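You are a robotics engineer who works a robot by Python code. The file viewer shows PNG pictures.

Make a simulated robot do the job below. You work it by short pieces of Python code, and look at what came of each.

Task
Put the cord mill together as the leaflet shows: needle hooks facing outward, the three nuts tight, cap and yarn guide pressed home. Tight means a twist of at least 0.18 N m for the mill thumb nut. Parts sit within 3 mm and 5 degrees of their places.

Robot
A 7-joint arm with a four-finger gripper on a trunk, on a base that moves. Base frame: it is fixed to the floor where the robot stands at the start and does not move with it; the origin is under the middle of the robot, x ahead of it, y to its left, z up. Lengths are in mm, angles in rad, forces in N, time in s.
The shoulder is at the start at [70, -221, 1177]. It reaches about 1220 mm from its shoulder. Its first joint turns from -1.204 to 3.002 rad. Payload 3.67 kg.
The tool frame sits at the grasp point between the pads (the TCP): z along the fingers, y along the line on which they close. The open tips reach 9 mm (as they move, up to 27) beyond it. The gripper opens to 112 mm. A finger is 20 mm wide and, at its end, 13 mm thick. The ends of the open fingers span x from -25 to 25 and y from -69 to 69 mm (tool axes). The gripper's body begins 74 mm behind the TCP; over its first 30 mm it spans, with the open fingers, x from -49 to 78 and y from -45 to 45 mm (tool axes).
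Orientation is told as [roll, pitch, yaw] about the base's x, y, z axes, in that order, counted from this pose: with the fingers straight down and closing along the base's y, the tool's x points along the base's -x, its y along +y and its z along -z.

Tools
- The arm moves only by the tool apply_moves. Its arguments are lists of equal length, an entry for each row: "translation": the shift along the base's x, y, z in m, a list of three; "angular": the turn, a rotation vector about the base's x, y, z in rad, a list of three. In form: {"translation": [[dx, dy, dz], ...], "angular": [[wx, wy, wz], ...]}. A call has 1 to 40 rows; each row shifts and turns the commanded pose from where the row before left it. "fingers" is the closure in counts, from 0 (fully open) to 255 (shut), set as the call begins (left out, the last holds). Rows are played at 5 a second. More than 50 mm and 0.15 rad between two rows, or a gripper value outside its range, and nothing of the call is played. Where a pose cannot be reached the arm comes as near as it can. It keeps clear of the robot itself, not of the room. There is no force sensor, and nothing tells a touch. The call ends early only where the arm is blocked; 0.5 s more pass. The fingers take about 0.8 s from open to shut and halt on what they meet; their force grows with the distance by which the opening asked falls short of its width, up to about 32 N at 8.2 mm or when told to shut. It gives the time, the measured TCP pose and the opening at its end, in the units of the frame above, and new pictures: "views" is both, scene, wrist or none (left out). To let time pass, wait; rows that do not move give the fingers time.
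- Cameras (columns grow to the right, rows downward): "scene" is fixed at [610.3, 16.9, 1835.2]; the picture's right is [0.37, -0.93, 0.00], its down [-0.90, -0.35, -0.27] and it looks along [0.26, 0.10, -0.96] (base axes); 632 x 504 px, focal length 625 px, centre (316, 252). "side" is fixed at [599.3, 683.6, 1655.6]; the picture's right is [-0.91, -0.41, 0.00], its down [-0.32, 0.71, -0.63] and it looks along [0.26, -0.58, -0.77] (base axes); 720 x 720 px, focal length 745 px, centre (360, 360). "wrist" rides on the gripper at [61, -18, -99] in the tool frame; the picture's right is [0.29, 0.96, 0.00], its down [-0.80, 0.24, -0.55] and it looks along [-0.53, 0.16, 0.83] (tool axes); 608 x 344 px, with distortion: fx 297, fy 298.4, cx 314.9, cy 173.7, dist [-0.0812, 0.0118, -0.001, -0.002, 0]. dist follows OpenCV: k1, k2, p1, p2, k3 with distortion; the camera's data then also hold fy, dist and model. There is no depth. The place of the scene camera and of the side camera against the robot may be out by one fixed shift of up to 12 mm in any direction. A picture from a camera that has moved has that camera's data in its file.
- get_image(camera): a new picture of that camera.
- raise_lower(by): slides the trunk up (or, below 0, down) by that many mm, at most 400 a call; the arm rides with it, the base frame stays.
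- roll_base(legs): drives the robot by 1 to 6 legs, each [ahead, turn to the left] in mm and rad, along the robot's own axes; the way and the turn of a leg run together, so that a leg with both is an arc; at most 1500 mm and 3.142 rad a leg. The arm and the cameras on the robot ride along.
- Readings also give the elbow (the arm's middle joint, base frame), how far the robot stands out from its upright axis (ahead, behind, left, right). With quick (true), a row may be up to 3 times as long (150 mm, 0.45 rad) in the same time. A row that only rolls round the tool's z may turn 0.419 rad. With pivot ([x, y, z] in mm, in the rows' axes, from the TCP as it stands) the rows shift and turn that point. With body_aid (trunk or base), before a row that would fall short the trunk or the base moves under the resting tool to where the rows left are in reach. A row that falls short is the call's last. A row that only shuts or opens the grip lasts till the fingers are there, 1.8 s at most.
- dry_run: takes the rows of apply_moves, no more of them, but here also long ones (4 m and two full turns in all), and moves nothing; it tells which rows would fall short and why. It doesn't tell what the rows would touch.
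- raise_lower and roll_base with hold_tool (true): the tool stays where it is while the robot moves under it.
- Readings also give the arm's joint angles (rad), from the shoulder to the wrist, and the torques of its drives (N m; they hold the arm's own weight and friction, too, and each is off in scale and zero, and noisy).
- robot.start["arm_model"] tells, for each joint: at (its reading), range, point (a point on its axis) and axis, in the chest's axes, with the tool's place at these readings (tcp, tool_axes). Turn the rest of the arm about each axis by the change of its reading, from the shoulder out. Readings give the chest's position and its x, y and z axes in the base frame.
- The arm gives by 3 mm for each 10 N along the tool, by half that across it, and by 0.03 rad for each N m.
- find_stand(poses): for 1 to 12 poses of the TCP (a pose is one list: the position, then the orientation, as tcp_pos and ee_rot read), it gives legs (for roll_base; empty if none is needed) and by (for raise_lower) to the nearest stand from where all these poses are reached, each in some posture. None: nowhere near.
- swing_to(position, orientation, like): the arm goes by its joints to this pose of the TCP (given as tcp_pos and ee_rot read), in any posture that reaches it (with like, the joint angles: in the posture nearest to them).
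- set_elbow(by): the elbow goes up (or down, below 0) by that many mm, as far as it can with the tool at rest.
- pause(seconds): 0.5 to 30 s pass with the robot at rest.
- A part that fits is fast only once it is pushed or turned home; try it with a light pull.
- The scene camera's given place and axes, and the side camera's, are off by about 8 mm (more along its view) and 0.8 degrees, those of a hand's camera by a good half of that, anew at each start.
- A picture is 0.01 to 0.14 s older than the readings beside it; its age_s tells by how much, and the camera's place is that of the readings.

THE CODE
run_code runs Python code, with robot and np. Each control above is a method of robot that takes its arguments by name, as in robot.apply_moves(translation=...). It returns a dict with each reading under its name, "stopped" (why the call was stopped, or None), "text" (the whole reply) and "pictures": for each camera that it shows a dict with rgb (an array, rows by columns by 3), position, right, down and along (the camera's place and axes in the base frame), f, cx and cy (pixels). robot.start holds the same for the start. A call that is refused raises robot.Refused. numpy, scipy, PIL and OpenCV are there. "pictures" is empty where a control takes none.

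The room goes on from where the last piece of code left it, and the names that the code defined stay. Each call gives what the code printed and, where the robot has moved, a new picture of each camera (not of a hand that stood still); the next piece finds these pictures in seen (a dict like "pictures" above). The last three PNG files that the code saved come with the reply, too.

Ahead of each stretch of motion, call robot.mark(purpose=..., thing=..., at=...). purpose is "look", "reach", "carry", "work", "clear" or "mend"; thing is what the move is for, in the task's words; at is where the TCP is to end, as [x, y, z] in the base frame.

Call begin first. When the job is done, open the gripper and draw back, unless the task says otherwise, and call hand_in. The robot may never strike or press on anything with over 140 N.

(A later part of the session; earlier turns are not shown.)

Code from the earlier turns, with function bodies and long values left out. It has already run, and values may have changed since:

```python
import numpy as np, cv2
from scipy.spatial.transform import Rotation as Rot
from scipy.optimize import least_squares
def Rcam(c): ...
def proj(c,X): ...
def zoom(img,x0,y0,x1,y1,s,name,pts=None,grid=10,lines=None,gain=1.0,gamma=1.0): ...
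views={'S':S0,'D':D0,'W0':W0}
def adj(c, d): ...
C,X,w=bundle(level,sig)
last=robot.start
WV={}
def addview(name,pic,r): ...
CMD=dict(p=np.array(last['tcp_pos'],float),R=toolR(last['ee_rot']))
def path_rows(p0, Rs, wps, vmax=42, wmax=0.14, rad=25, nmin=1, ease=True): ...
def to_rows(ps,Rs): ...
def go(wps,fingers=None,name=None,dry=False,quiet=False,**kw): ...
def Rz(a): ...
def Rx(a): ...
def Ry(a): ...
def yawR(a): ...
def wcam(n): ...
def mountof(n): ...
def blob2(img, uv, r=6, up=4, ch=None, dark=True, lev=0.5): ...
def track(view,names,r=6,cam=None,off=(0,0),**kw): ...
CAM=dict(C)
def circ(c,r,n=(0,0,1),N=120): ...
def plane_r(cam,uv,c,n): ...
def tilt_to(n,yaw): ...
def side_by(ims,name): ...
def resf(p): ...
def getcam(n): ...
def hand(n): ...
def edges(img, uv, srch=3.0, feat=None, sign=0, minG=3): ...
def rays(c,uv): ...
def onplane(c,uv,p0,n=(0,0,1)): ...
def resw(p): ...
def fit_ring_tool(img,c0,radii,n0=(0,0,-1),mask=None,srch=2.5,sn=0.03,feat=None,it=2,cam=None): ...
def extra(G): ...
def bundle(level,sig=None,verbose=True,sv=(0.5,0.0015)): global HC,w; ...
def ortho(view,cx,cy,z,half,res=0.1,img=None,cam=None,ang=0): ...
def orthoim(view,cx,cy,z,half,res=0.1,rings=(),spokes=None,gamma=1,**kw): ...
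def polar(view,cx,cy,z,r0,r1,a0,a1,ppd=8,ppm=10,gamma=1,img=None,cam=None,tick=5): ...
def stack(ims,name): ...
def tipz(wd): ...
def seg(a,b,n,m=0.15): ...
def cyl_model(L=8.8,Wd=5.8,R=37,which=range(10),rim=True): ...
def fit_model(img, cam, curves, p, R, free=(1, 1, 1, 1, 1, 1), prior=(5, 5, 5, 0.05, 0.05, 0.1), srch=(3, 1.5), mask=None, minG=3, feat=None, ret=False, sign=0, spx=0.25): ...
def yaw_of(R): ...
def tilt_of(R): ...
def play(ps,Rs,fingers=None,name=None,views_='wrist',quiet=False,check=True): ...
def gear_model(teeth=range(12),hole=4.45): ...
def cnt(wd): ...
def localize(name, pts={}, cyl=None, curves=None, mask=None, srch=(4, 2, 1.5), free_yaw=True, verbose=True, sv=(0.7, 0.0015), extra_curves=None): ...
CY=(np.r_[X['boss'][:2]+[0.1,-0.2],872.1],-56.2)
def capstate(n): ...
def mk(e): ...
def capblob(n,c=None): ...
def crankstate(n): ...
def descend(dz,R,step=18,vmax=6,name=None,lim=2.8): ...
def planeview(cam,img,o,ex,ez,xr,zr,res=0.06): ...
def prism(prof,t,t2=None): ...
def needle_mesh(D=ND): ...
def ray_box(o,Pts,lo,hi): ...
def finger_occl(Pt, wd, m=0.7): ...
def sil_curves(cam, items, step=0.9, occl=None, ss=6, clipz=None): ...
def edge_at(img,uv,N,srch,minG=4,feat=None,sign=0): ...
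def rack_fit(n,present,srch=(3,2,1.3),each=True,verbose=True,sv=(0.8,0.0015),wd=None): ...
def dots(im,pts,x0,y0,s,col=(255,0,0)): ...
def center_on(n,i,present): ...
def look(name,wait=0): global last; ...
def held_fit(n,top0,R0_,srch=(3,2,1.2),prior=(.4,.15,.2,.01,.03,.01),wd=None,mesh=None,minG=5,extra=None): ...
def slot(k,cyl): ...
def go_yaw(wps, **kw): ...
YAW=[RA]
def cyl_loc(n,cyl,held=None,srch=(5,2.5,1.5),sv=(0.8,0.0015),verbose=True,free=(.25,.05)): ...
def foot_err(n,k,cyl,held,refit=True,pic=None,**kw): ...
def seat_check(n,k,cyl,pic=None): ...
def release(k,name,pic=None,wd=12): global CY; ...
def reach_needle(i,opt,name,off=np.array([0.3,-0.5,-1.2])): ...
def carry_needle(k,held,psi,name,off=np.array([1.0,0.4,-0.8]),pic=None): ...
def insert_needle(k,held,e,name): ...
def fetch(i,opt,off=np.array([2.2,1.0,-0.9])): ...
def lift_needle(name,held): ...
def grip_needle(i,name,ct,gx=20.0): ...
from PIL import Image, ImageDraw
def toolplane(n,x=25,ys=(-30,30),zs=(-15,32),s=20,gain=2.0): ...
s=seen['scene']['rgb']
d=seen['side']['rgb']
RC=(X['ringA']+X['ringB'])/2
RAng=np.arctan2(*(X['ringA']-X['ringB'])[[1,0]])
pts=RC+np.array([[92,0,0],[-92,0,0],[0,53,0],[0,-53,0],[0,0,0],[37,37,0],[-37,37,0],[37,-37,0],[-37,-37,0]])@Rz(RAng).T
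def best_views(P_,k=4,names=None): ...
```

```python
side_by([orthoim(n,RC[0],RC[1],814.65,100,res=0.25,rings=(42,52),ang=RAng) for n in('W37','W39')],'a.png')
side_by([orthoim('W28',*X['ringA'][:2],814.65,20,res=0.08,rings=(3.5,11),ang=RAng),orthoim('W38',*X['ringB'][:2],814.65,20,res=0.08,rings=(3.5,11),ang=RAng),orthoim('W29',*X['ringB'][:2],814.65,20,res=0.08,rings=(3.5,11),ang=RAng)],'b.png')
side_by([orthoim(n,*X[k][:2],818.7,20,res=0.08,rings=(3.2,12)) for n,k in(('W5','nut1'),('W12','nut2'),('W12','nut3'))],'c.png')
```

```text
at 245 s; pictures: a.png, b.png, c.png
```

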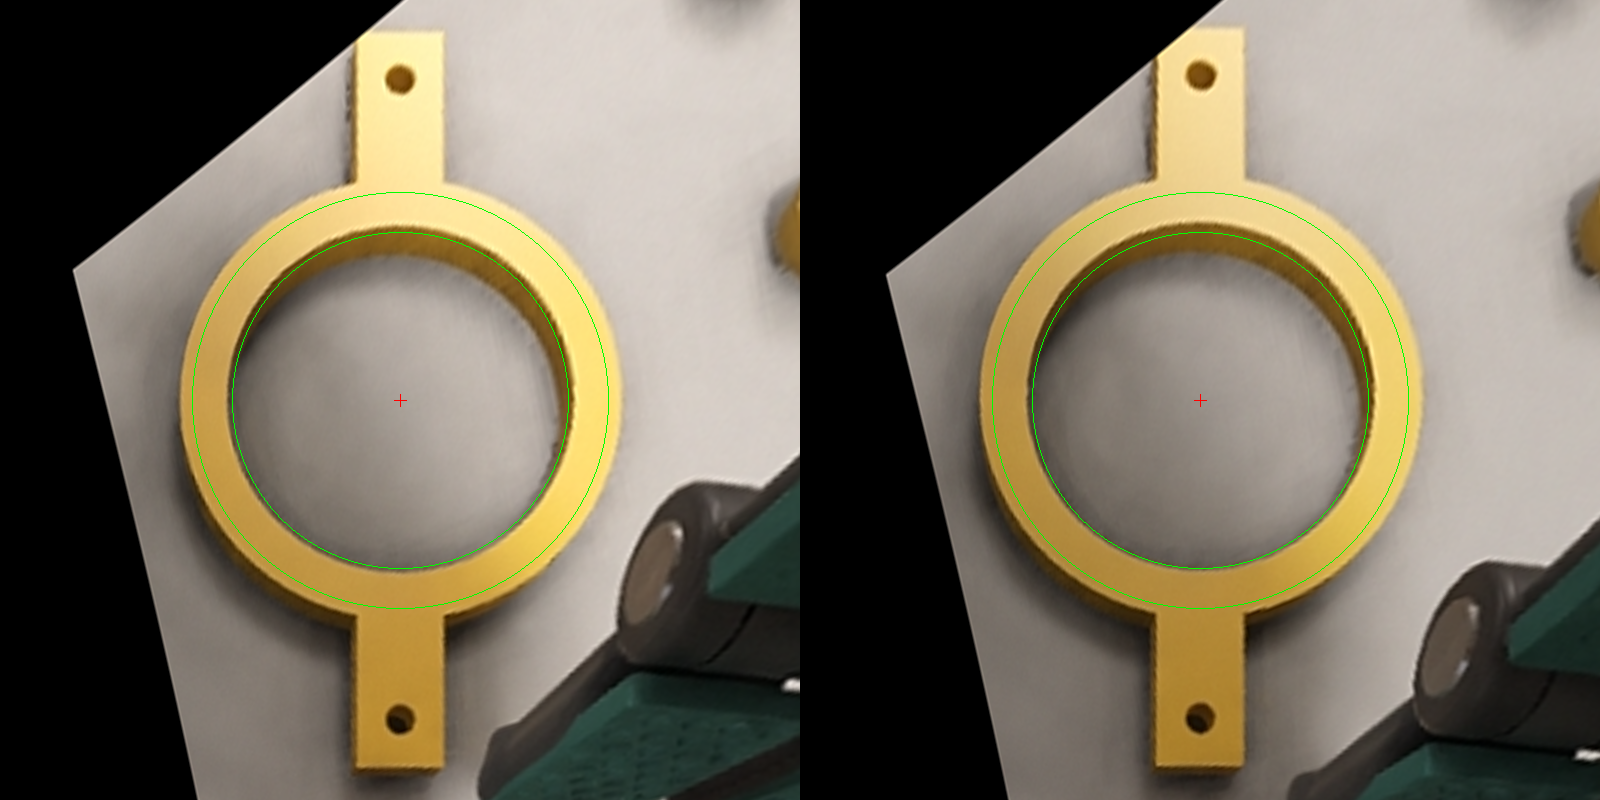

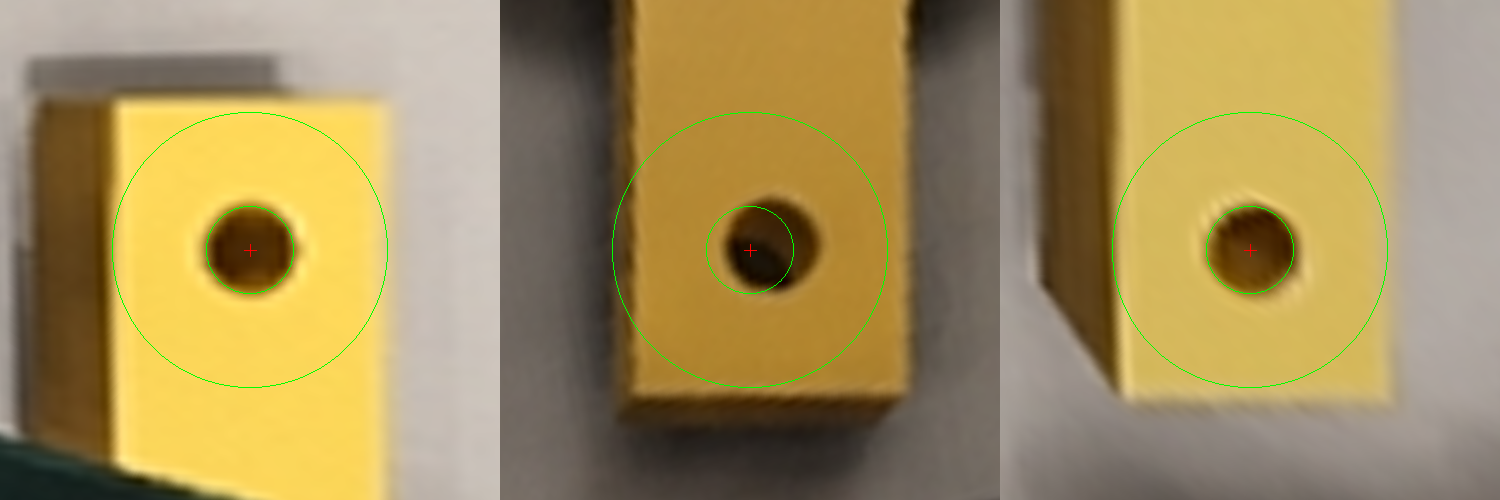

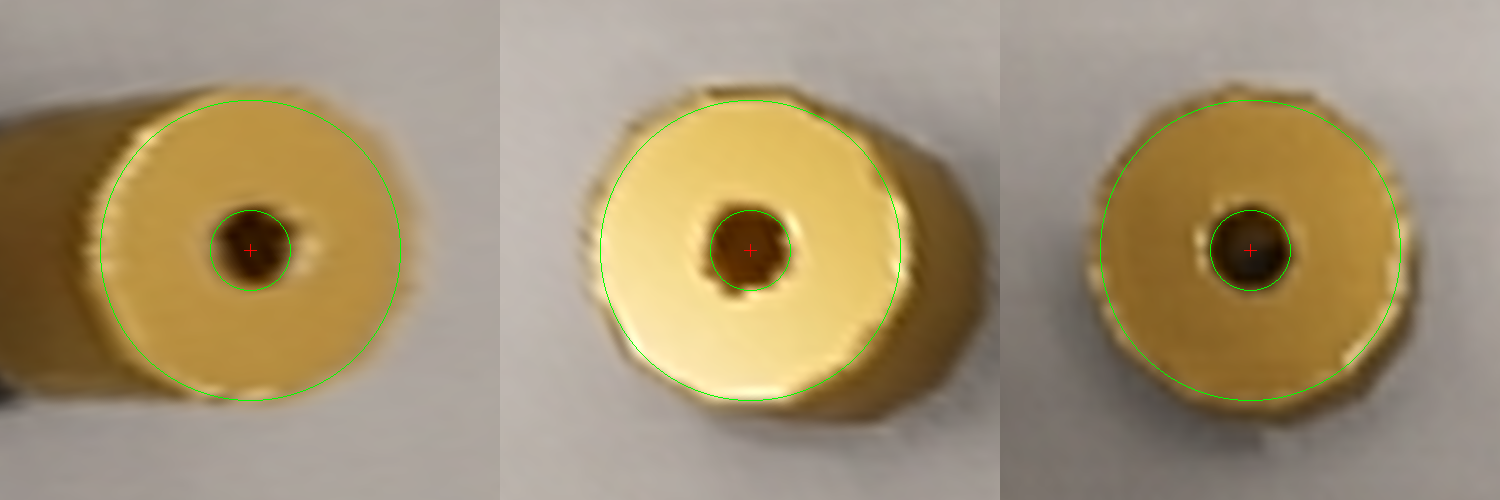

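```python
def arc(r,a0,a1,step=0.8,c=(0,0)):
    n=max(4,int(abs(a1-a0)*r/step)); a=np.linspace(a0,a1,n); return np.c_[c[0]+r*np.cos(a),c[1]+r*np.sin(a),np.zeros(n)]
def line(a,b,step=0.8):
    a=np.array(a,float);b=np.array(b,float); n=max(3,int(np.linalg.norm(b-a)/step)); return a+np.linspace(0,1,n)[:,None]*(b-a)
# ring frame: origin centre of top face, +x from the gripped tab (x=-80) to the free tab (x=+80), z up
ta=np.arcsin(12.5/55)
RING=[arc(43,0,2*np.pi),arc(55,ta,np.pi-ta),arc(55,np.pi+ta,2*np.pi-ta)]
for s in(1,-1):
    RING+=[line((s*56,11,0),(s*91,11,0)),line((s*56,-11,0),(s*91,-11,0)),line((s*92,-10,0),(s*92,10,0)),arc(3.75,0,2*np.pi,0.4,(s*80,0))]
RING_M=np.concatenate(RING); RING_T=np.concatenate([np.gradient(c,axis=0) for c in RING])
def fit_tool(n,M0,T0,p0,R0,prior,srch=(5,2.5,1.3),piv=np.zeros(3),wd=None,hide=None,minG=3,m=1.0):
    # pose of a rigid curve model in the tool frame
    img=views[n]['rgb']; wd=wd or WV[n]['w']; x=np.zeros(6)
    def pose(x):
        R=Rot.from_rotvec(x[3:]).as_matrix()@R0; return p0+R0@piv+x[:3]-R@piv,R
    for sr in srch:
        p,R=pose(x); W_=p+M0@R.T; uv=proj(HC,W_); t=proj(HC,W_+0.01*T0@R.T)-uv; t/=np.linalg.norm(t,axis=1)[:,None]; N=np.c_[t[:,1],-t[:,0]]
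        q=(W_-HC['position'])@Rcam(HC).T; ok=(q[:,2]>20)&(np.hypot(q[:,0],q[:,1])/q[:,2]<1.5)&(uv[:,0]>4)&(uv[:,0]<604)&(uv[:,1]>3)&(uv[:,1]<340)&~finger_occl(W_,wd,m)
        if hide is not None: ok&=~hide(W_,uv)
        e,ok2=edge_at(img,uv[ok],N[ok],sr,minG=minG); M,N,e=M0[ok][ok2],N[ok][ok2],e[ok2]
        def res(y):
            p,R=pose(y); z=((proj(HC,p+M@R.T)-e)*N).sum(1)/0.25; return np.r_[0.5*np.sign(z)*np.sqrt(np.log1p(z*z)),y/np.array(prior)]
        x=least_squares(res,x,x_scale=[1,1,1,.02,.02,.02]).x
    p,R=pose(x); z=((proj(HC,p+M@R.T)-e)*N).sum(1)
    return p,R,(len(z),round(float(np.median(np.abs(z))),2),round(float((np.abs(z)<.5).mean()),2)),proj(HC,p+M@R.T)
print([(w,round(float(tipz(w)),1)) for w in(5,22,26,36,45)])
psiR=RAng-np.pi; RR=yawR(psiR); RGZ=806.6+1.6+tipz(22)
ptc=np.r_[(RC+Rz(RAng)@[-80.5,0,0])[:2],RGZ]; print(ptc,np.degrees(psiR),np.degrees(YAW[0]),CMD['p'])
robot.mark(purpose='reach',thing='ring',at=ptc.tolist())
off=np.array([1.2,0.6,-0.7])
go_yaw([(CMD['p']+[-8,22,12],YAW[0]+0.25),(ptc+[8,-14,70]-off,psiR-0.08),(ptc+[0,0,36]-off,psiR),(ptc+[0,0,11]-off,psiR)],fingers=cnt(36),name='R0',rad=18,quiet=True)
c=wcam('R0'); CAM['R0']=c; hp,hR=hand('R0')
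p_,R_,info,uvs=fit_tool('R0',RING_M,RING_T,hR.T@(RC-hp),hR.T@Rz(RAng),(3,3,1.2,.003,.003,.02),piv=np.array([-60.,0,0]))
print(info,'hole in tool',p_+R_@[-80,0,0],'axis',R_[:,0],'normal',R_[:,2])
dots(zoom(views['R0']['rgb'],180,0,480,200,5,None,grid=20),uvs,180,0,5).save('a.png')
```

```text
[(5, 26.0), (22, 27.0), (26, 27.0), (36, 26.8), (45, 26.3)]
[914.34 175.13 835.15] -80.48628591168499 -268.32266169629037 [1004.95  -16.85  951.71]
  err [-1.64  1.47 -2.75] [-0.2 -5.1  1.8] mrad w 35.9
(440, 0.24, 0.86) hole in tool [-1.36  1.08 32.36] axis [ 1.    0.   -0.01] normal [-0.01  0.01 -1.  ]
at 251 s; pictures: scene, wrist, side, a.png
```

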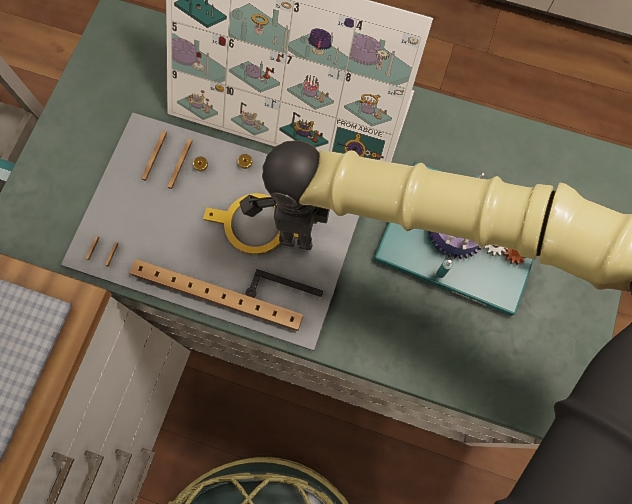

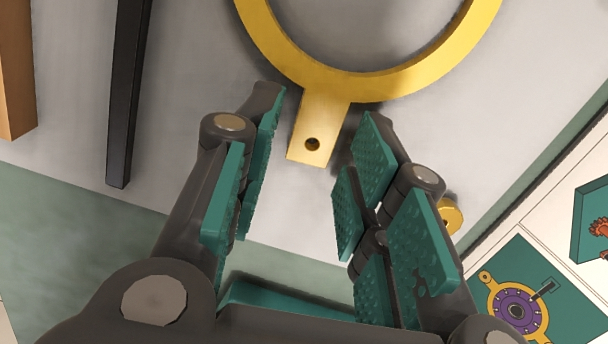

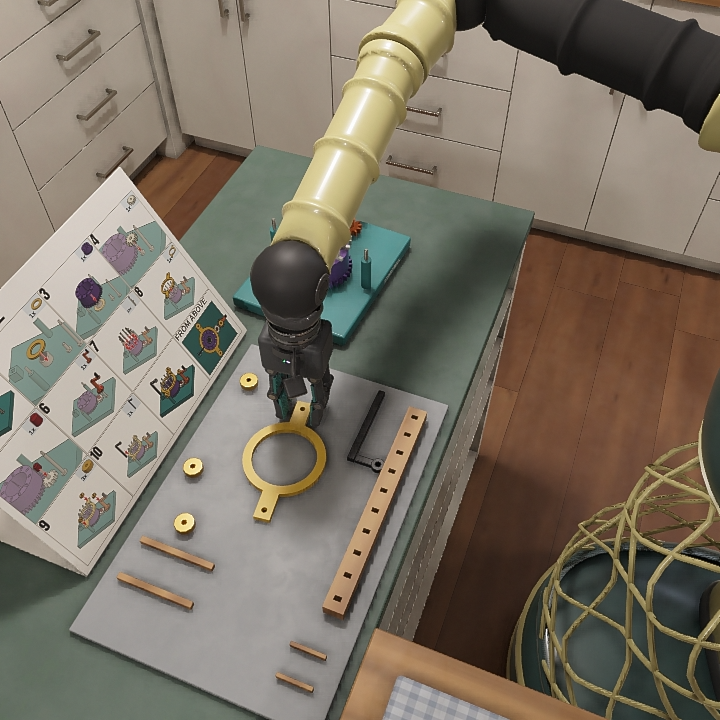

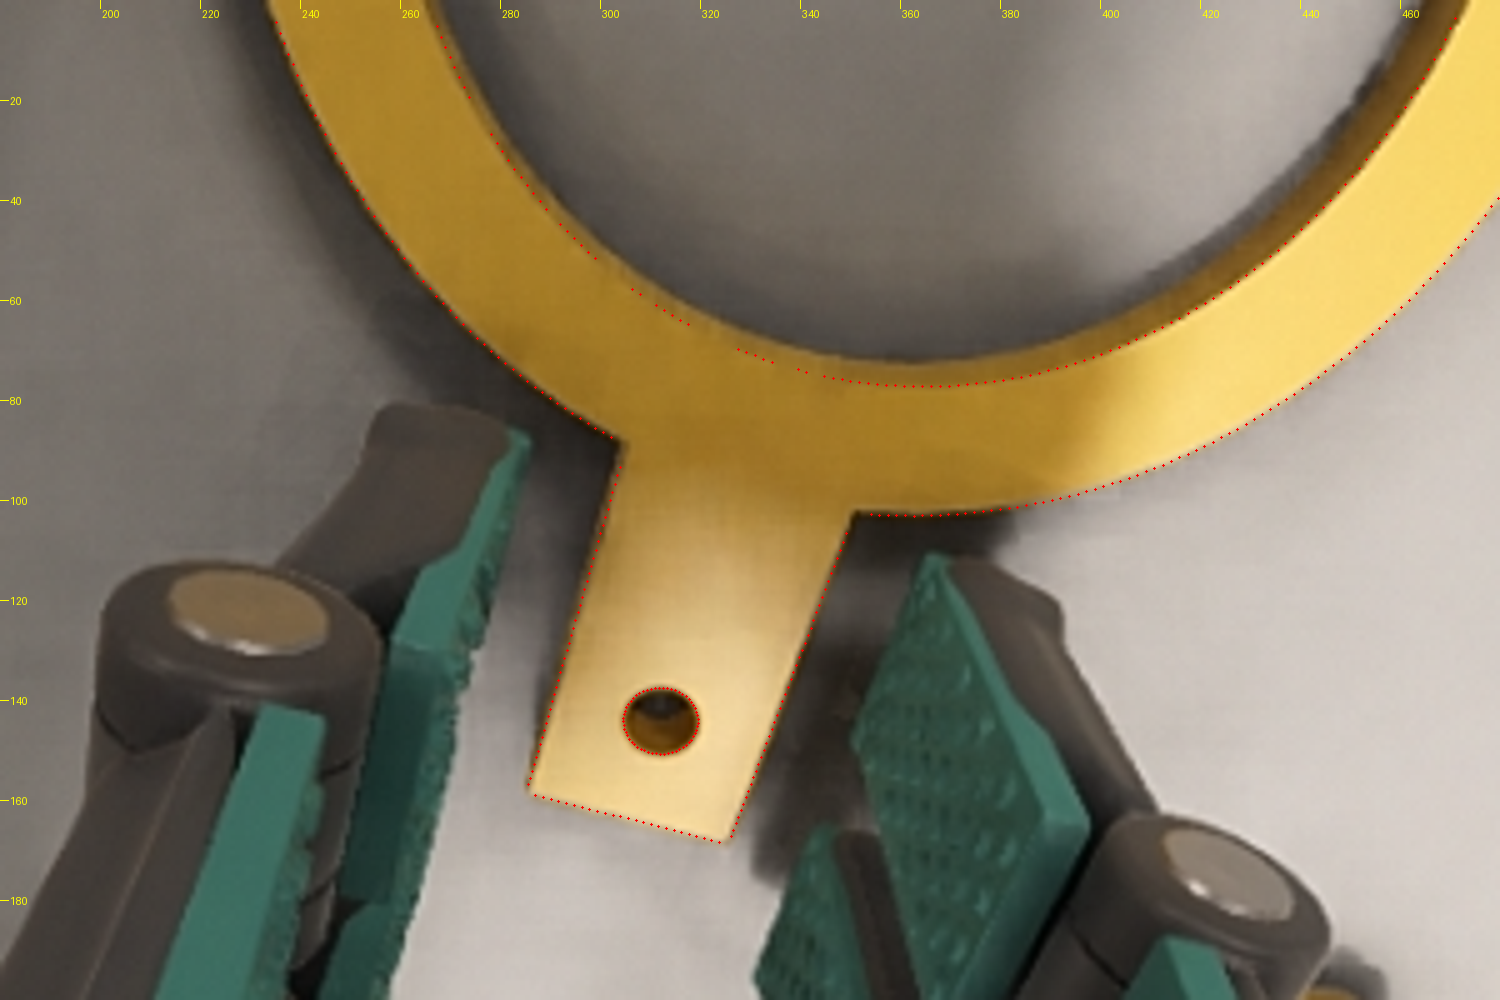

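```python
def ring_model(d):
    Ri,Ro,hw,te,rh=d; ta=np.arcsin(12.5/55); a=lambda r,a0,a1,n,c=(0,0): np.c_[c[0]+r*np.cos(np.linspace(a0,a1,n)),c[1]+r*np.sin(np.linspace(a0,a1,n)),np.zeros(n)]
    l=lambda p,q,n: np.array(p,float)+np.linspace(0,1,n)[:,None]*(np.array(q,float)-p)
    C=[a(Ri,0,2*np.pi,330),a(Ro,ta,np.pi-ta,180),a(Ro,np.pi+ta,2*np.pi-ta,180)]; lab=[0,1,1]
    for s in(1,-1):
        C+=[l((s*56,hw,0),(s*91,hw,0),44),l((s*56,-hw,0),(s*91,-hw,0),44),l((s*te,-10,0),(s*te,10,0),25),a(rh,0,2*np.pi,50,(s*80,0))]; lab+=[2,2,3,4]
    return np.concatenate(C),np.concatenate([np.gradient(c,axis=0) for c in C]),np.concatenate([[k]*len(c) for k,c in zip(lab,C)])
def ring_joint(names,d0):
    P0={}
    for n in names: hp,hR=hand(n); P0[n]=(hR.T@(RC-hp),hR.T@Rz(RAng))
    x=np.r_[d0,np.zeros(6*len(names))]
    def pose(y,j): v=y[5+6*j:11+6*j]; p,R=P0[names[j]]; return p+v[:3],Rot.from_rotvec(v[3:]).as_matrix()@R
    for sr in(4,2,1.2):
        M0,T0,lab=ring_model(x[:5]); D_=[]
        for j,n in enumerate(names):
            p,R=pose(x,j); W_=p+M0@R.T; uv=proj(HC,W_); t=proj(HC,W_+0.01*T0@R.T)-uv; t/=np.linalg.norm(t,axis=1)[:,None]; N=np.c_[t[:,1],-t[:,0]]
            q=(W_-HC['position'])@Rcam(HC).T; ok=(q[:,2]>20)&(np.hypot(q[:,0],q[:,1])/q[:,2]<1.4)&(uv[:,0]>4)&(uv[:,0]<604)&(uv[:,1]>3)&(uv[:,1]<340)&~finger_occl(W_,WV[n]['w'],3)
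            e,ok2=edge_at(views[n]['rgb'],uv[ok],N[ok],sr,minG=6); ii=np.where(ok)[0][ok2]; D_.append((ii,N[ii],e[ok2]))
        def res(y):
            M=ring_model(y[:5])[0]; r=[]
            for j,(ii,N,e) in enumerate(D_):
                p,R=pose(y,j); z=((proj(HC,p+M[ii]@R.T)-e)*N).sum(1)/0.25; r+=[0.5*np.sign(z)*np.sqrt(np.log1p(z*z)),y[5+6*j:11+6*j]/[2,2,2,.004,.004,.01]]
            return np.concatenate(r)
        x=least_squares(res,x,x_scale=np.r_[np.ones(5),np.tile([1,1,1,.01,.01,.01],len(names))]).x
    print('dims',x[:5])
    M=ring_model(x[:5])[0]
    for j,(ii,N,e) in enumerate(D_):
        p,R=pose(x,j); z=((proj(HC,p+M[ii]@R.T)-e)*N).sum(1); print(names[j],x[5+6*j:8+6*j],x[8+6*j:11+6*j]*1000,len(z),np.median(np.abs(z)).round(2),'hole',p+R@[-80,0,0])
    return x[:5]
d1=ring_joint(['W37','W39','W38'],[43,55,11,92,3.75]); d2=ring_joint(['W37','W39','W38','R0','W28','W29'],d1)
```

```text
dims [43.3  55.04 10.83 91.98  3.66]
W37 [-0.06  0.06 -0.17] [ 0.73 -2.64 -0.25] 1001 0.1 hole [23.75 56.29 98.4 ]
W39 [ 0.04  0.22 -0.83] [ 0.11 -0.29  1.  ] 988 0.1 hole [26.27 54.44 94.09]
W38 [-1.57  0.3  -0.66] [ 0.12 -2.76  0.87] 821 0.1 hole [25.84 54.89 69.74]
dims [43.3  55.02 10.84 91.94  3.64]
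W37 [-0.05  0.03 -0.21] [ 0.75 -2.55 -0.24] 1001 0.1 hole [23.76 56.26 98.35]
W39 [ 0.05  0.19 -0.87] [ 0.19 -0.24  1.04] 988 0.1 hole [26.28 54.4  94.05]
W38 [-1.57  0.28 -0.69] [ 0.13 -2.84  0.9 ] 821 0.1 hole [25.84 54.87 69.7 ]
R0 [-0.24  0.3  -0.19] [-1.21  5.06 -0.93] 428 0.1 hole [-0.97  1.   31.73]
W28 [-0.08 -0.    0.09] [1.91 2.43 1.44] 502 0.1 hole [-118.57 -147.97   44.7 ]
W29 [-0.46 -0.04  0.1 ] [ 0.17 -2.57  1.76] 527 0.1 hole [-114.23 -149.55   48.61]
at 251 s; pictures: none, as the robot has not moved
```

```python
RING_M,RING_T,RING_L=ring_model(d2)
def ring_tool(n,p0,R0,prior=(3,3,1.5,.004,.004,.02),pic=None,**kw):
    p_,R_,info,uvs=fit_tool(n,RING_M,RING_T,p0,R0,prior,piv=np.array([-60.,0,0]),**kw)
    print(n,info,'hole in tool',p_+R_@[-80,0,0],'axis mrad',R_[1:,0]*1000,'roll',round(R_[2,1]*1000,1))
    if pic: dots(zoom(views[n]['rgb'],180,0,500,200,4,None,grid=20),uvs,180,0,4).save(pic)
    return p_,R_
rp,rR=ring_tool('R0',hR.T@(RC-hp),hR.T@Rz(RAng))
h=rp+rR@[-80,0,0]; dlt=RR@np.array([h[0]-0.5,h[1]-0.1,h[2]-21.0])
go([(CMD['p']+np.r_[dlt[:2],-3],RR),(CMD['p']+dlt,RR)],vmax=5,rad=1,name='R1',quiet=True)
CAM['R1']=wcam('R1'); hp,hR=hand('R1'); print(hp,hR.T@(X['ringB']-hp))
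rp,rR=ring_tool('R1',hR.T@(RC-hp),hR.T@Rz(RAng),pic='a.png')
```

```text
R0 (435, 0.1, 0.95) hole in tool [-0.97  0.99 31.72] axis mrad [ 2.56 -8.39] roll -4.9
  err [ 0.33  0.37 -0.33] [-0.2 -5.1  1.8] mrad w 35.9
[915.81 174.25 835.65] [ 1.66 -1.42 20.99]
R1 (423, 0.11, 0.87) hole in tool [ 1.66 -0.61 20.71] axis mrad [ 3.25 -7.32] roll -4.2
at 252 s; pictures: scene, wrist, side, a.png
```

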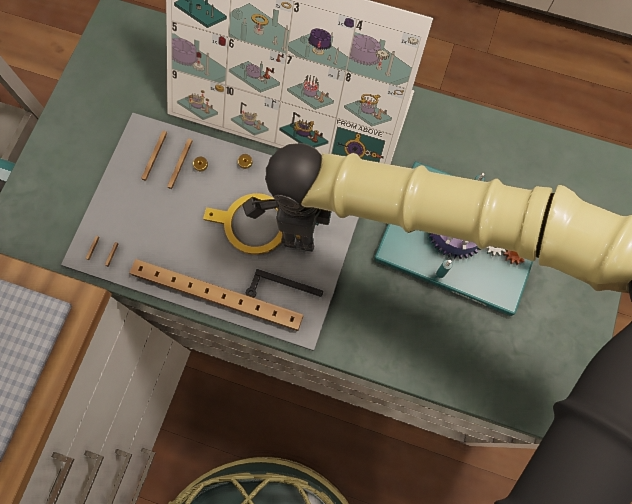

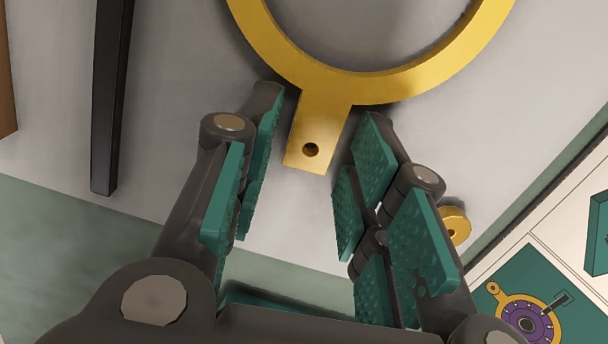

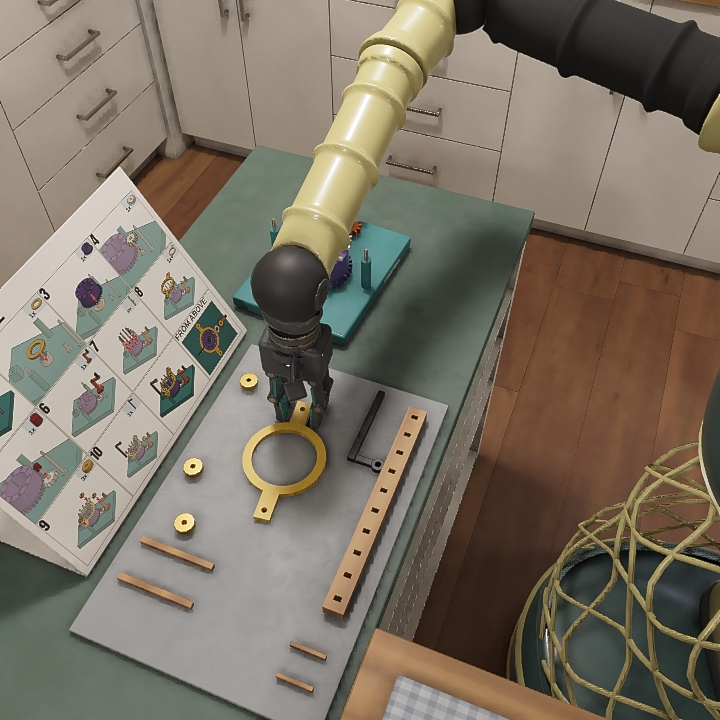

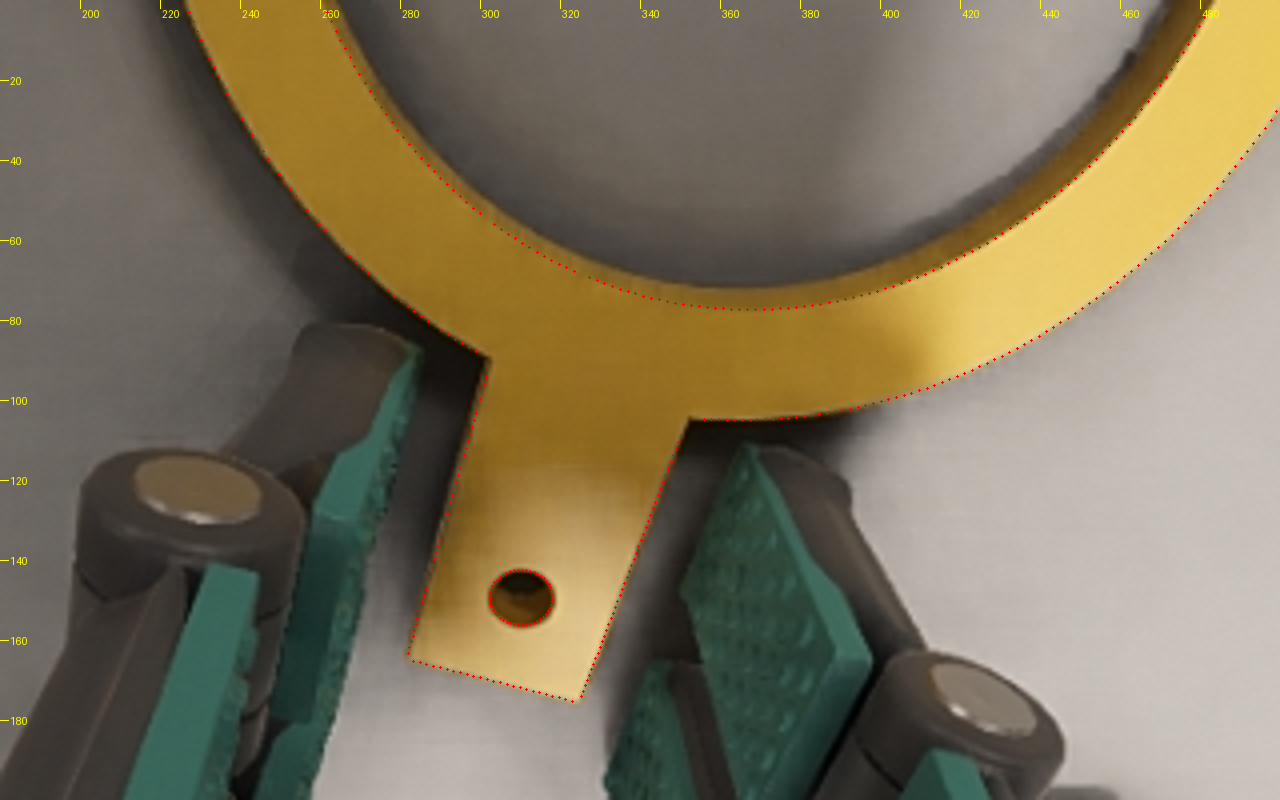

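```python
go([(CMD['p'],RR)],fingers=255,name='R2',quiet=True)
rp,rR=ring_tool('R2',rp,rR,prior=(1,1,1,.006,.006,.02))
assert 18<last['grip_width']<23.5
robot.mark(purpose='carry',thing='ring',at=[1089.5,-77.3,906.6])
go([(CMD['p']+[0,0,25],RR)],vmax=12,name='R3',quiet=True)
rp3,rR3=ring_tool('R3',rp,rR,prior=(1,1,1,.03,.05,.02),pic='a.png')
```

```text
err [ 0.43  0.77 -0.13] [ 0.5 -3.   3.8] mrad w 22.0
R2 (348, 0.11, 0.94) hole in tool [ 1.3   0.07 20.64] axis mrad [-0.75 -7.26] roll -2.9
  err [-0.37  1.17 -0.53] [-2.5 -3.5  0.8] mrad w 22.0
R3 (348, 0.13, 0.94) hole in tool [ 1.3   0.19 20.37] axis mrad [-2.48 -1.98] roll -1.4
at 254 s; pictures: scene, wrist, side, a.png
```

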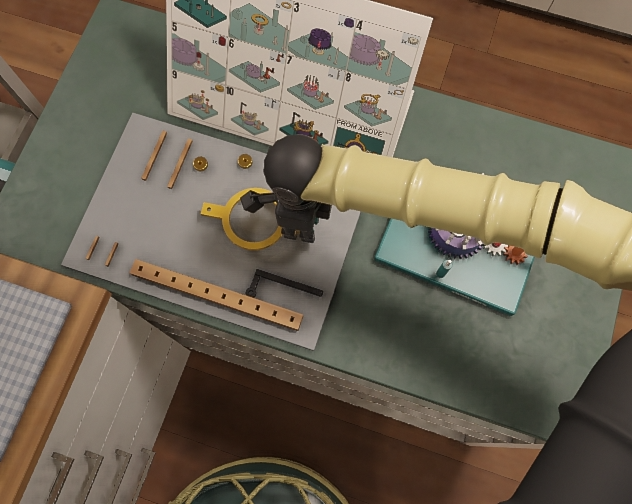

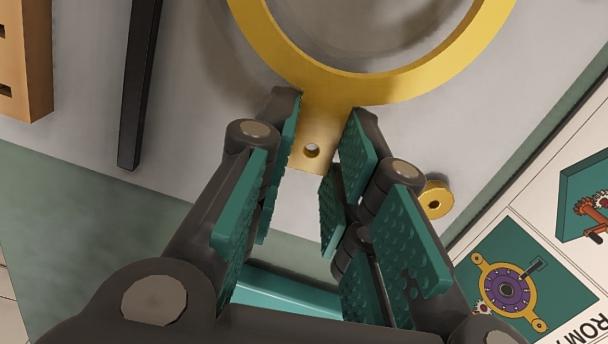

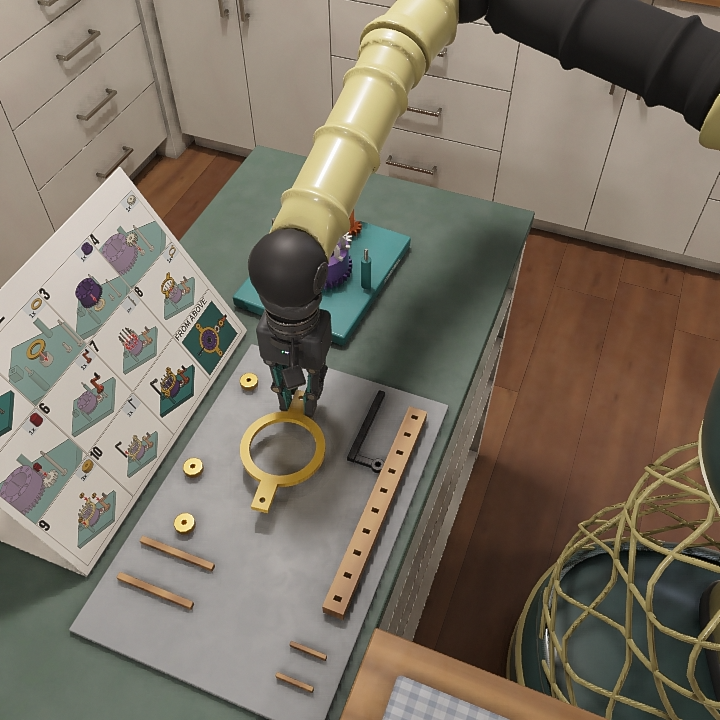

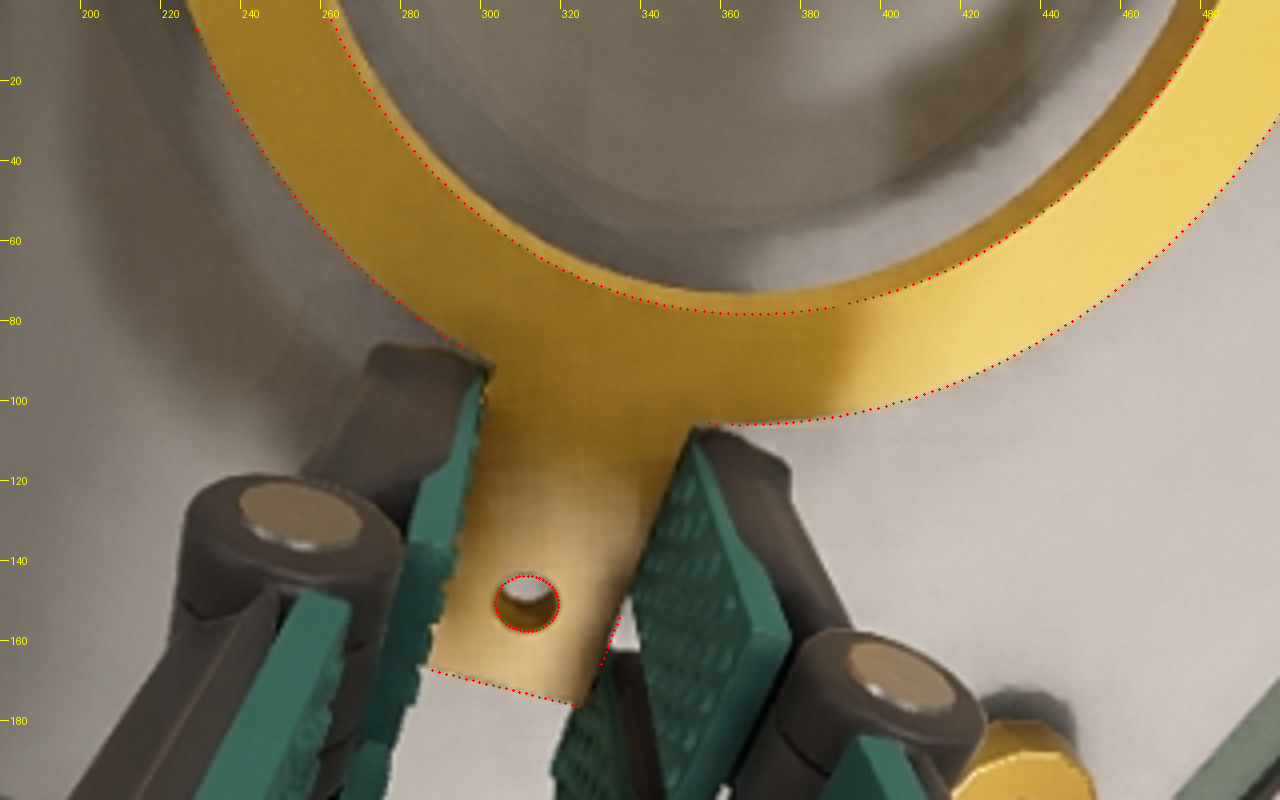

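```python
rp,rR=rp3,rR3
PN=(X['postN']+X['postNs'])[:2]/2; PF=(X['postF']+X['postFs'])[:2]/2; PC=(PN+PF)/2; PA=np.arctan2(*(PN-PF)[::-1]); print(PN,PF,PC,np.degrees(PA),np.linalg.norm(PN-PF))
psiP=(PA-np.pi+np.pi)%(2*np.pi)-np.pi; Rn=yawR(psiP); dy=np.radians((np.degrees(PA)-yaw_of(Rn@rR)+180)%360-180); psiP+=dy; RP=yawR(psiP); print(np.degrees(psiP))
ph=np.r_[PC,913.5+6+8]-RP@rp; print(ph)
off=np.array([1.2,0.5,-0.2])
go_yaw([(np.r_[CMD['p'][:2]+[20,-30],955],YAW[0]+0.15),(ph+[-25,45,28],psiP-0.2),(ph+[0,0,24]-off,psiP),(ph-off,psiP)],name='R4',rad=20,quiet=True)
Image.fromarray(views['R4']['rgb']).resize((1824,1032),Image.BICUBIC).save('a.png')
```

```text
[927.86 -71.85] [1087.76  -77.33] [1007.81  -74.59] 178.03637432831448 159.99482140136715
-2.105878619332326
[1089.06  -77.57  947.71]
  err [ 2.14  0.67 -1.01] [ 1.2  4.  -3.2] mrad w 22.0
at 257 s; pictures: scene, wrist, side, a.png
```

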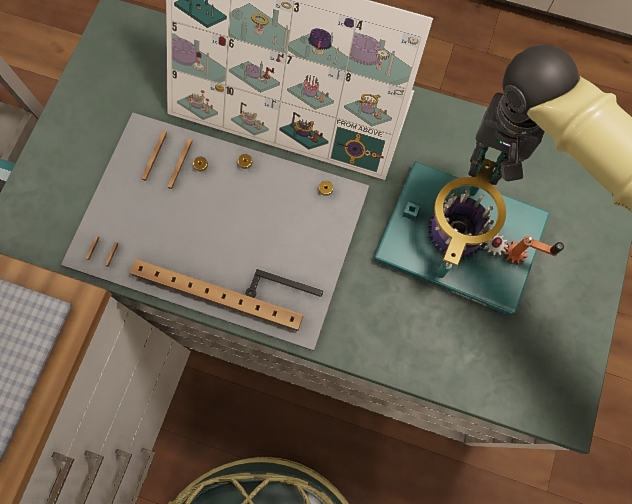

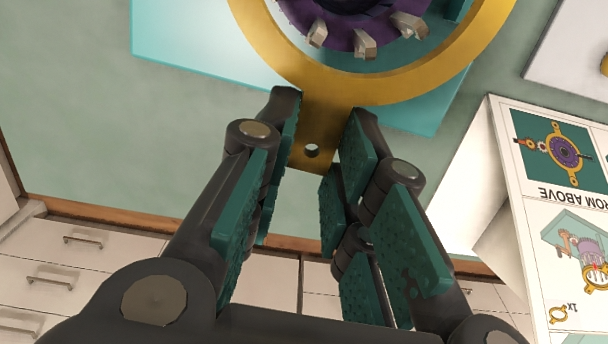

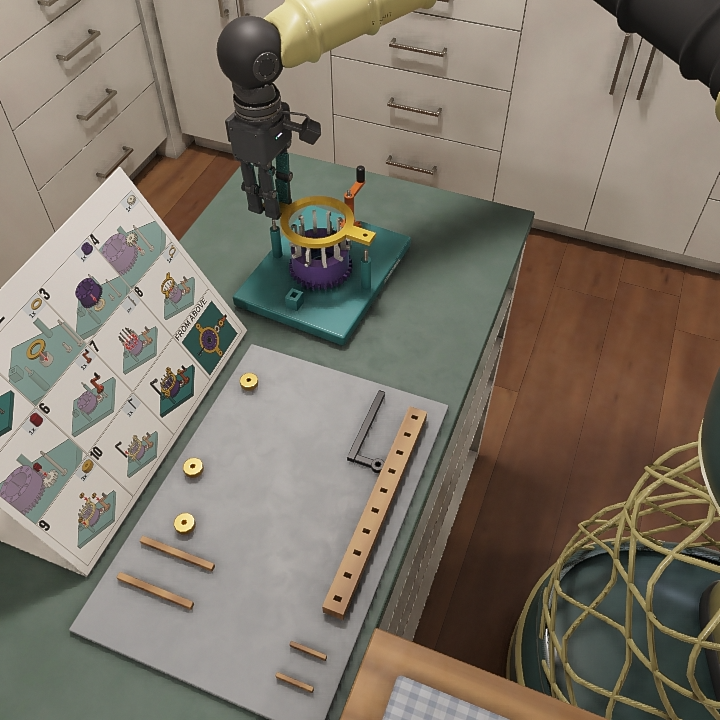

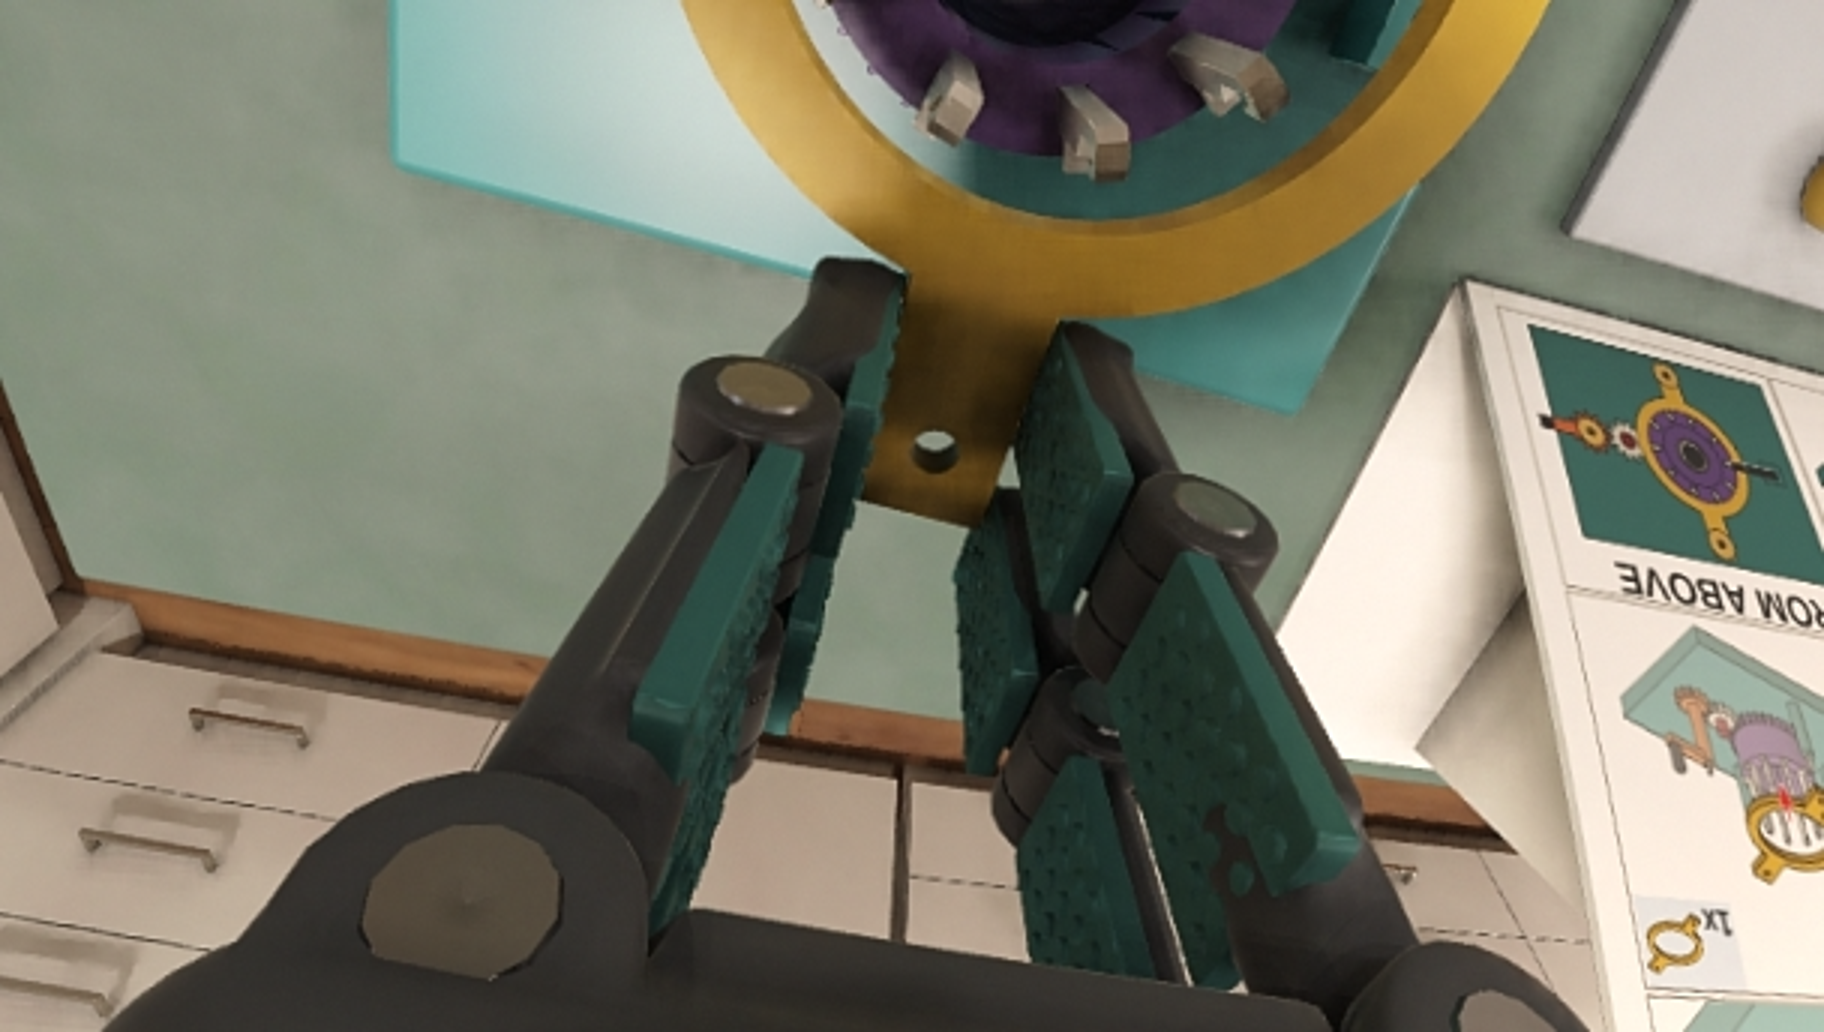

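```python
TEAL=lambda I:200*(I[...,2]-I[...,0])/(I[...,2]+I[...,0]+10)
BA=PA-np.pi   # base frame heading
def plate_model(d):
    xf,xn,yl,yr,z,da=d; l=lambda p,q,n: np.array(p,float)+np.linspace(0,1,n)[:,None]*(np.array(q,float)-p)
    C=[l((xf,-132,0),(xf,107,0),120),l((-90,yl,0),(90,yl,0),90),l((xn,107,0),(xn,-132,0),120),l((90,yr,0),(-90,yr,0),90)]
    C[1]=C[1][::-1]; C[3]=C[3][::-1]
    R=Rz(BA+da); return np.r_[PC,z]+np.concatenate(C)@R.T,np.concatenate([np.gradient(c,axis=0) for c in C])@R.T,np.concatenate([[k]*len(c) for k,c in enumerate(C)])
print([(k,(Rz(-BA)@(X[k]-np.r_[PC,0])).round(1)) for k in('bFL','bFR','bNR','bNL','sock','pinL','capOn','boss')])
def vis_edges(n,c,W_,T_,sr,feat=None,sign=0,minG=3,hide=None,m=2.0):
    hp,hR=hand(n); uv=proj(c,W_); t=proj(c,W_+0.01*T_)-uv; t/=np.linalg.norm(t,axis=1)[:,None]; N=np.c_[t[:,1],-t[:,0]]
    q=(W_-c['position'])@Rcam(c).T; ok=(q[:,2]>20)&(np.hypot(q[:,0],q[:,1])/q[:,2]<1.3)&(uv[:,0]>6)&(uv[:,0]<602)&(uv[:,1]>4)&(uv[:,1]<338)&~finger_occl((W_-hp)@hR,WV[n]['w'],m)
    if hide is not None: ok&=~hide(W_,uv)
    if ok.sum()==0: return np.zeros(0,int),np.zeros((0,2)),np.zeros((0,2))
    e,ok2=edge_at(views[n]['rgb'],uv[ok],N[ok],sr,minG=minG,feat=feat,sign=sign); ii=np.where(ok)[0][ok2]; return ii,N[ii],e[ok2]
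rob=lambda z,w=0.5: w*np.sign(z)*np.sqrt(np.log1p(z*z))
names=['N0h','N1h','N1k','N2h','N2k','N3h','N4h','N4k','N5h','N6h','N7h','N8h','N9h']
d=np.array([96,-96,112,-135.5,821.5,0.]); xs=np.zeros((len(names),6)); C0={n:CAM[n] for n in names}
for sr in(4,2,1.5):
    W_,T_,lab=plate_model(d); D_=[vis_edges(n,adj(C0[n],xs[j]),W_,T_,sr,feat=TEAL) for j,n in enumerate(names)]
    def res(y):
        W_=plate_model(y[:6])[0]; r=[[(y[4]-821.5)/1.0]]
        for j,(ii,N,e) in enumerate(D_):
            v=y[6+6*j:12+6*j]; c=adj(C0[names[j]],v); ctr=np.r_[CY[0][:2],872.1]+np.array([[30,0,0],[-30,0,0],[0,30,0],[0,-30,0]])
            dd=proj(c,ctr)-proj(C0[names[j]],ctr); dm=dd.mean(0)
            r+=[rob(((proj(c,W_[ii])-e)*N).sum(1)/0.3,0.4),v[:3]/0.8,v[3:]/0.002,dm/0.1,[((dd[0]-dd[1])@(proj(c,ctr[0])-proj(c,ctr[1]))[0])/100/0.15]]
        return np.concatenate(r)
    s=least_squares(res,np.r_[d,xs.ravel()],x_scale=np.r_[1,1,1,1,1,.01,np.tile([1,1,1,.005,.005,.005],len(names))],max_nfev=15); d=s.x[:6]; xs=s.x[6:].reshape(-1,6)
print(d[:5],d[5]*1000)
W_,T_,lab=plate_model(d)
for j,(ii,N,e) in enumerate(D_):
    z=((proj(adj(C0[names[j]],xs[j]),W_[ii])-e)*N).sum(1); print(names[j],xs[j,:3],xs[j,3:]*1000,[(k,int((lab[ii]==k).sum()),round(float(np.median(z[lab[ii]==k])),2)) for k in range(4) if (lab[ii]==k).sum()>3])
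PLD=d.copy()
```

```text
[('bFL', array([ 95.1, 111.5, 822.2])), ('bFR', array([  95.4, -135.2,  822.4])), ('bNR', array([ -97. , -135. ,  822.4])), ('bNL', array([-96.5, 112.2, 822.6])), ('sock', array([ -0.,  85., 845.])), ('pinL', array([  -0. , -102. ,  909.3])), ('capOn', array([ -0. , -66.1, 854.4])), ('boss', array([ -0. ,  -0. , 840.4]))]
[  97.67  -97.96  112.8  -136.93  820.91] 0.09416493411357031
N0h [ 0.16  0.1  -0.2 ] [-0.35  0.67  1.25] [(0, 81, -0.0), (2, 67, -0.1)]
N1h [0.42 0.33 0.52] [-3.19  2.31  0.38] [(0, 61, 0.1), (1, 69, 0.19)]
N1k [-0.11  0.05  0.02] [-0.3  -0.35 -0.68] [(0, 64, 0.0), (1, 66, 0.0)]
N2h [-0.02  0.17 -0.01] [-0.86  0.04 -1.22] [(0, 54, 0.0), (1, 41, -0.0), (2, 49, 0.01), (3, 35, 0.0)]
N2k [-0.07 -0.13 -0.02] [ 0.78 -0.29 -0.72] [(0, 50, -0.0), (1, 38, -0.09), (2, 46, 0.01), (3, 30, 0.02)]
N3h [-0.42 -0.03  0.17] [-0.   -2.21 -0.15] [(0, 34, -0.0), (1, 47, -0.11), (2, 61, -0.0), (3, 48, 0.0)]
N4h [-0.01 -0.12 -0.11] [ 0.93 -0.24  0.32] [(0, 63, -0.0), (1, 44, 0.0), (3, 42, 0.0)]
N4k [0.06 0.03 0.05] [-0.27  0.06  0.53] [(0, 61, -0.0), (1, 45, 0.0), (3, 46, 0.0)]
N5h [-0.26 -0.01 -0.09] [ 0.38 -1.54 -0.18] [(0, 58, 0.01), (1, 5, -0.6), (2, 5, 0.08), (3, 56, 0.01)]
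N6h [-0.02 -0.09 -0.17] [ 0.83  0.39 -0.88] [(0, 52, -0.0), (2, 51, 0.0), (3, 23, -0.1)]
N7h [-0.21  0.1  -0.04] [-0.29 -1.25 -0.08] [(0, 53, -0.0), (2, 44, -0.04), (3, 30, 0.01)]
N8h [0.15 0.17 0.1 ] [-1.16  1.12 -0.29] [(1, 45, -0.01), (2, 60, 0.09), (3, 42, 0.0)]
N9h [-0.5  -0.13 -0.  ] [ 0.74 -2.91 -0.69] [(0, 36, 0.1), (1, 29, -0.0), (2, 51, -0.1)]
at 257 s; pictures: none, as the robot has not moved
```

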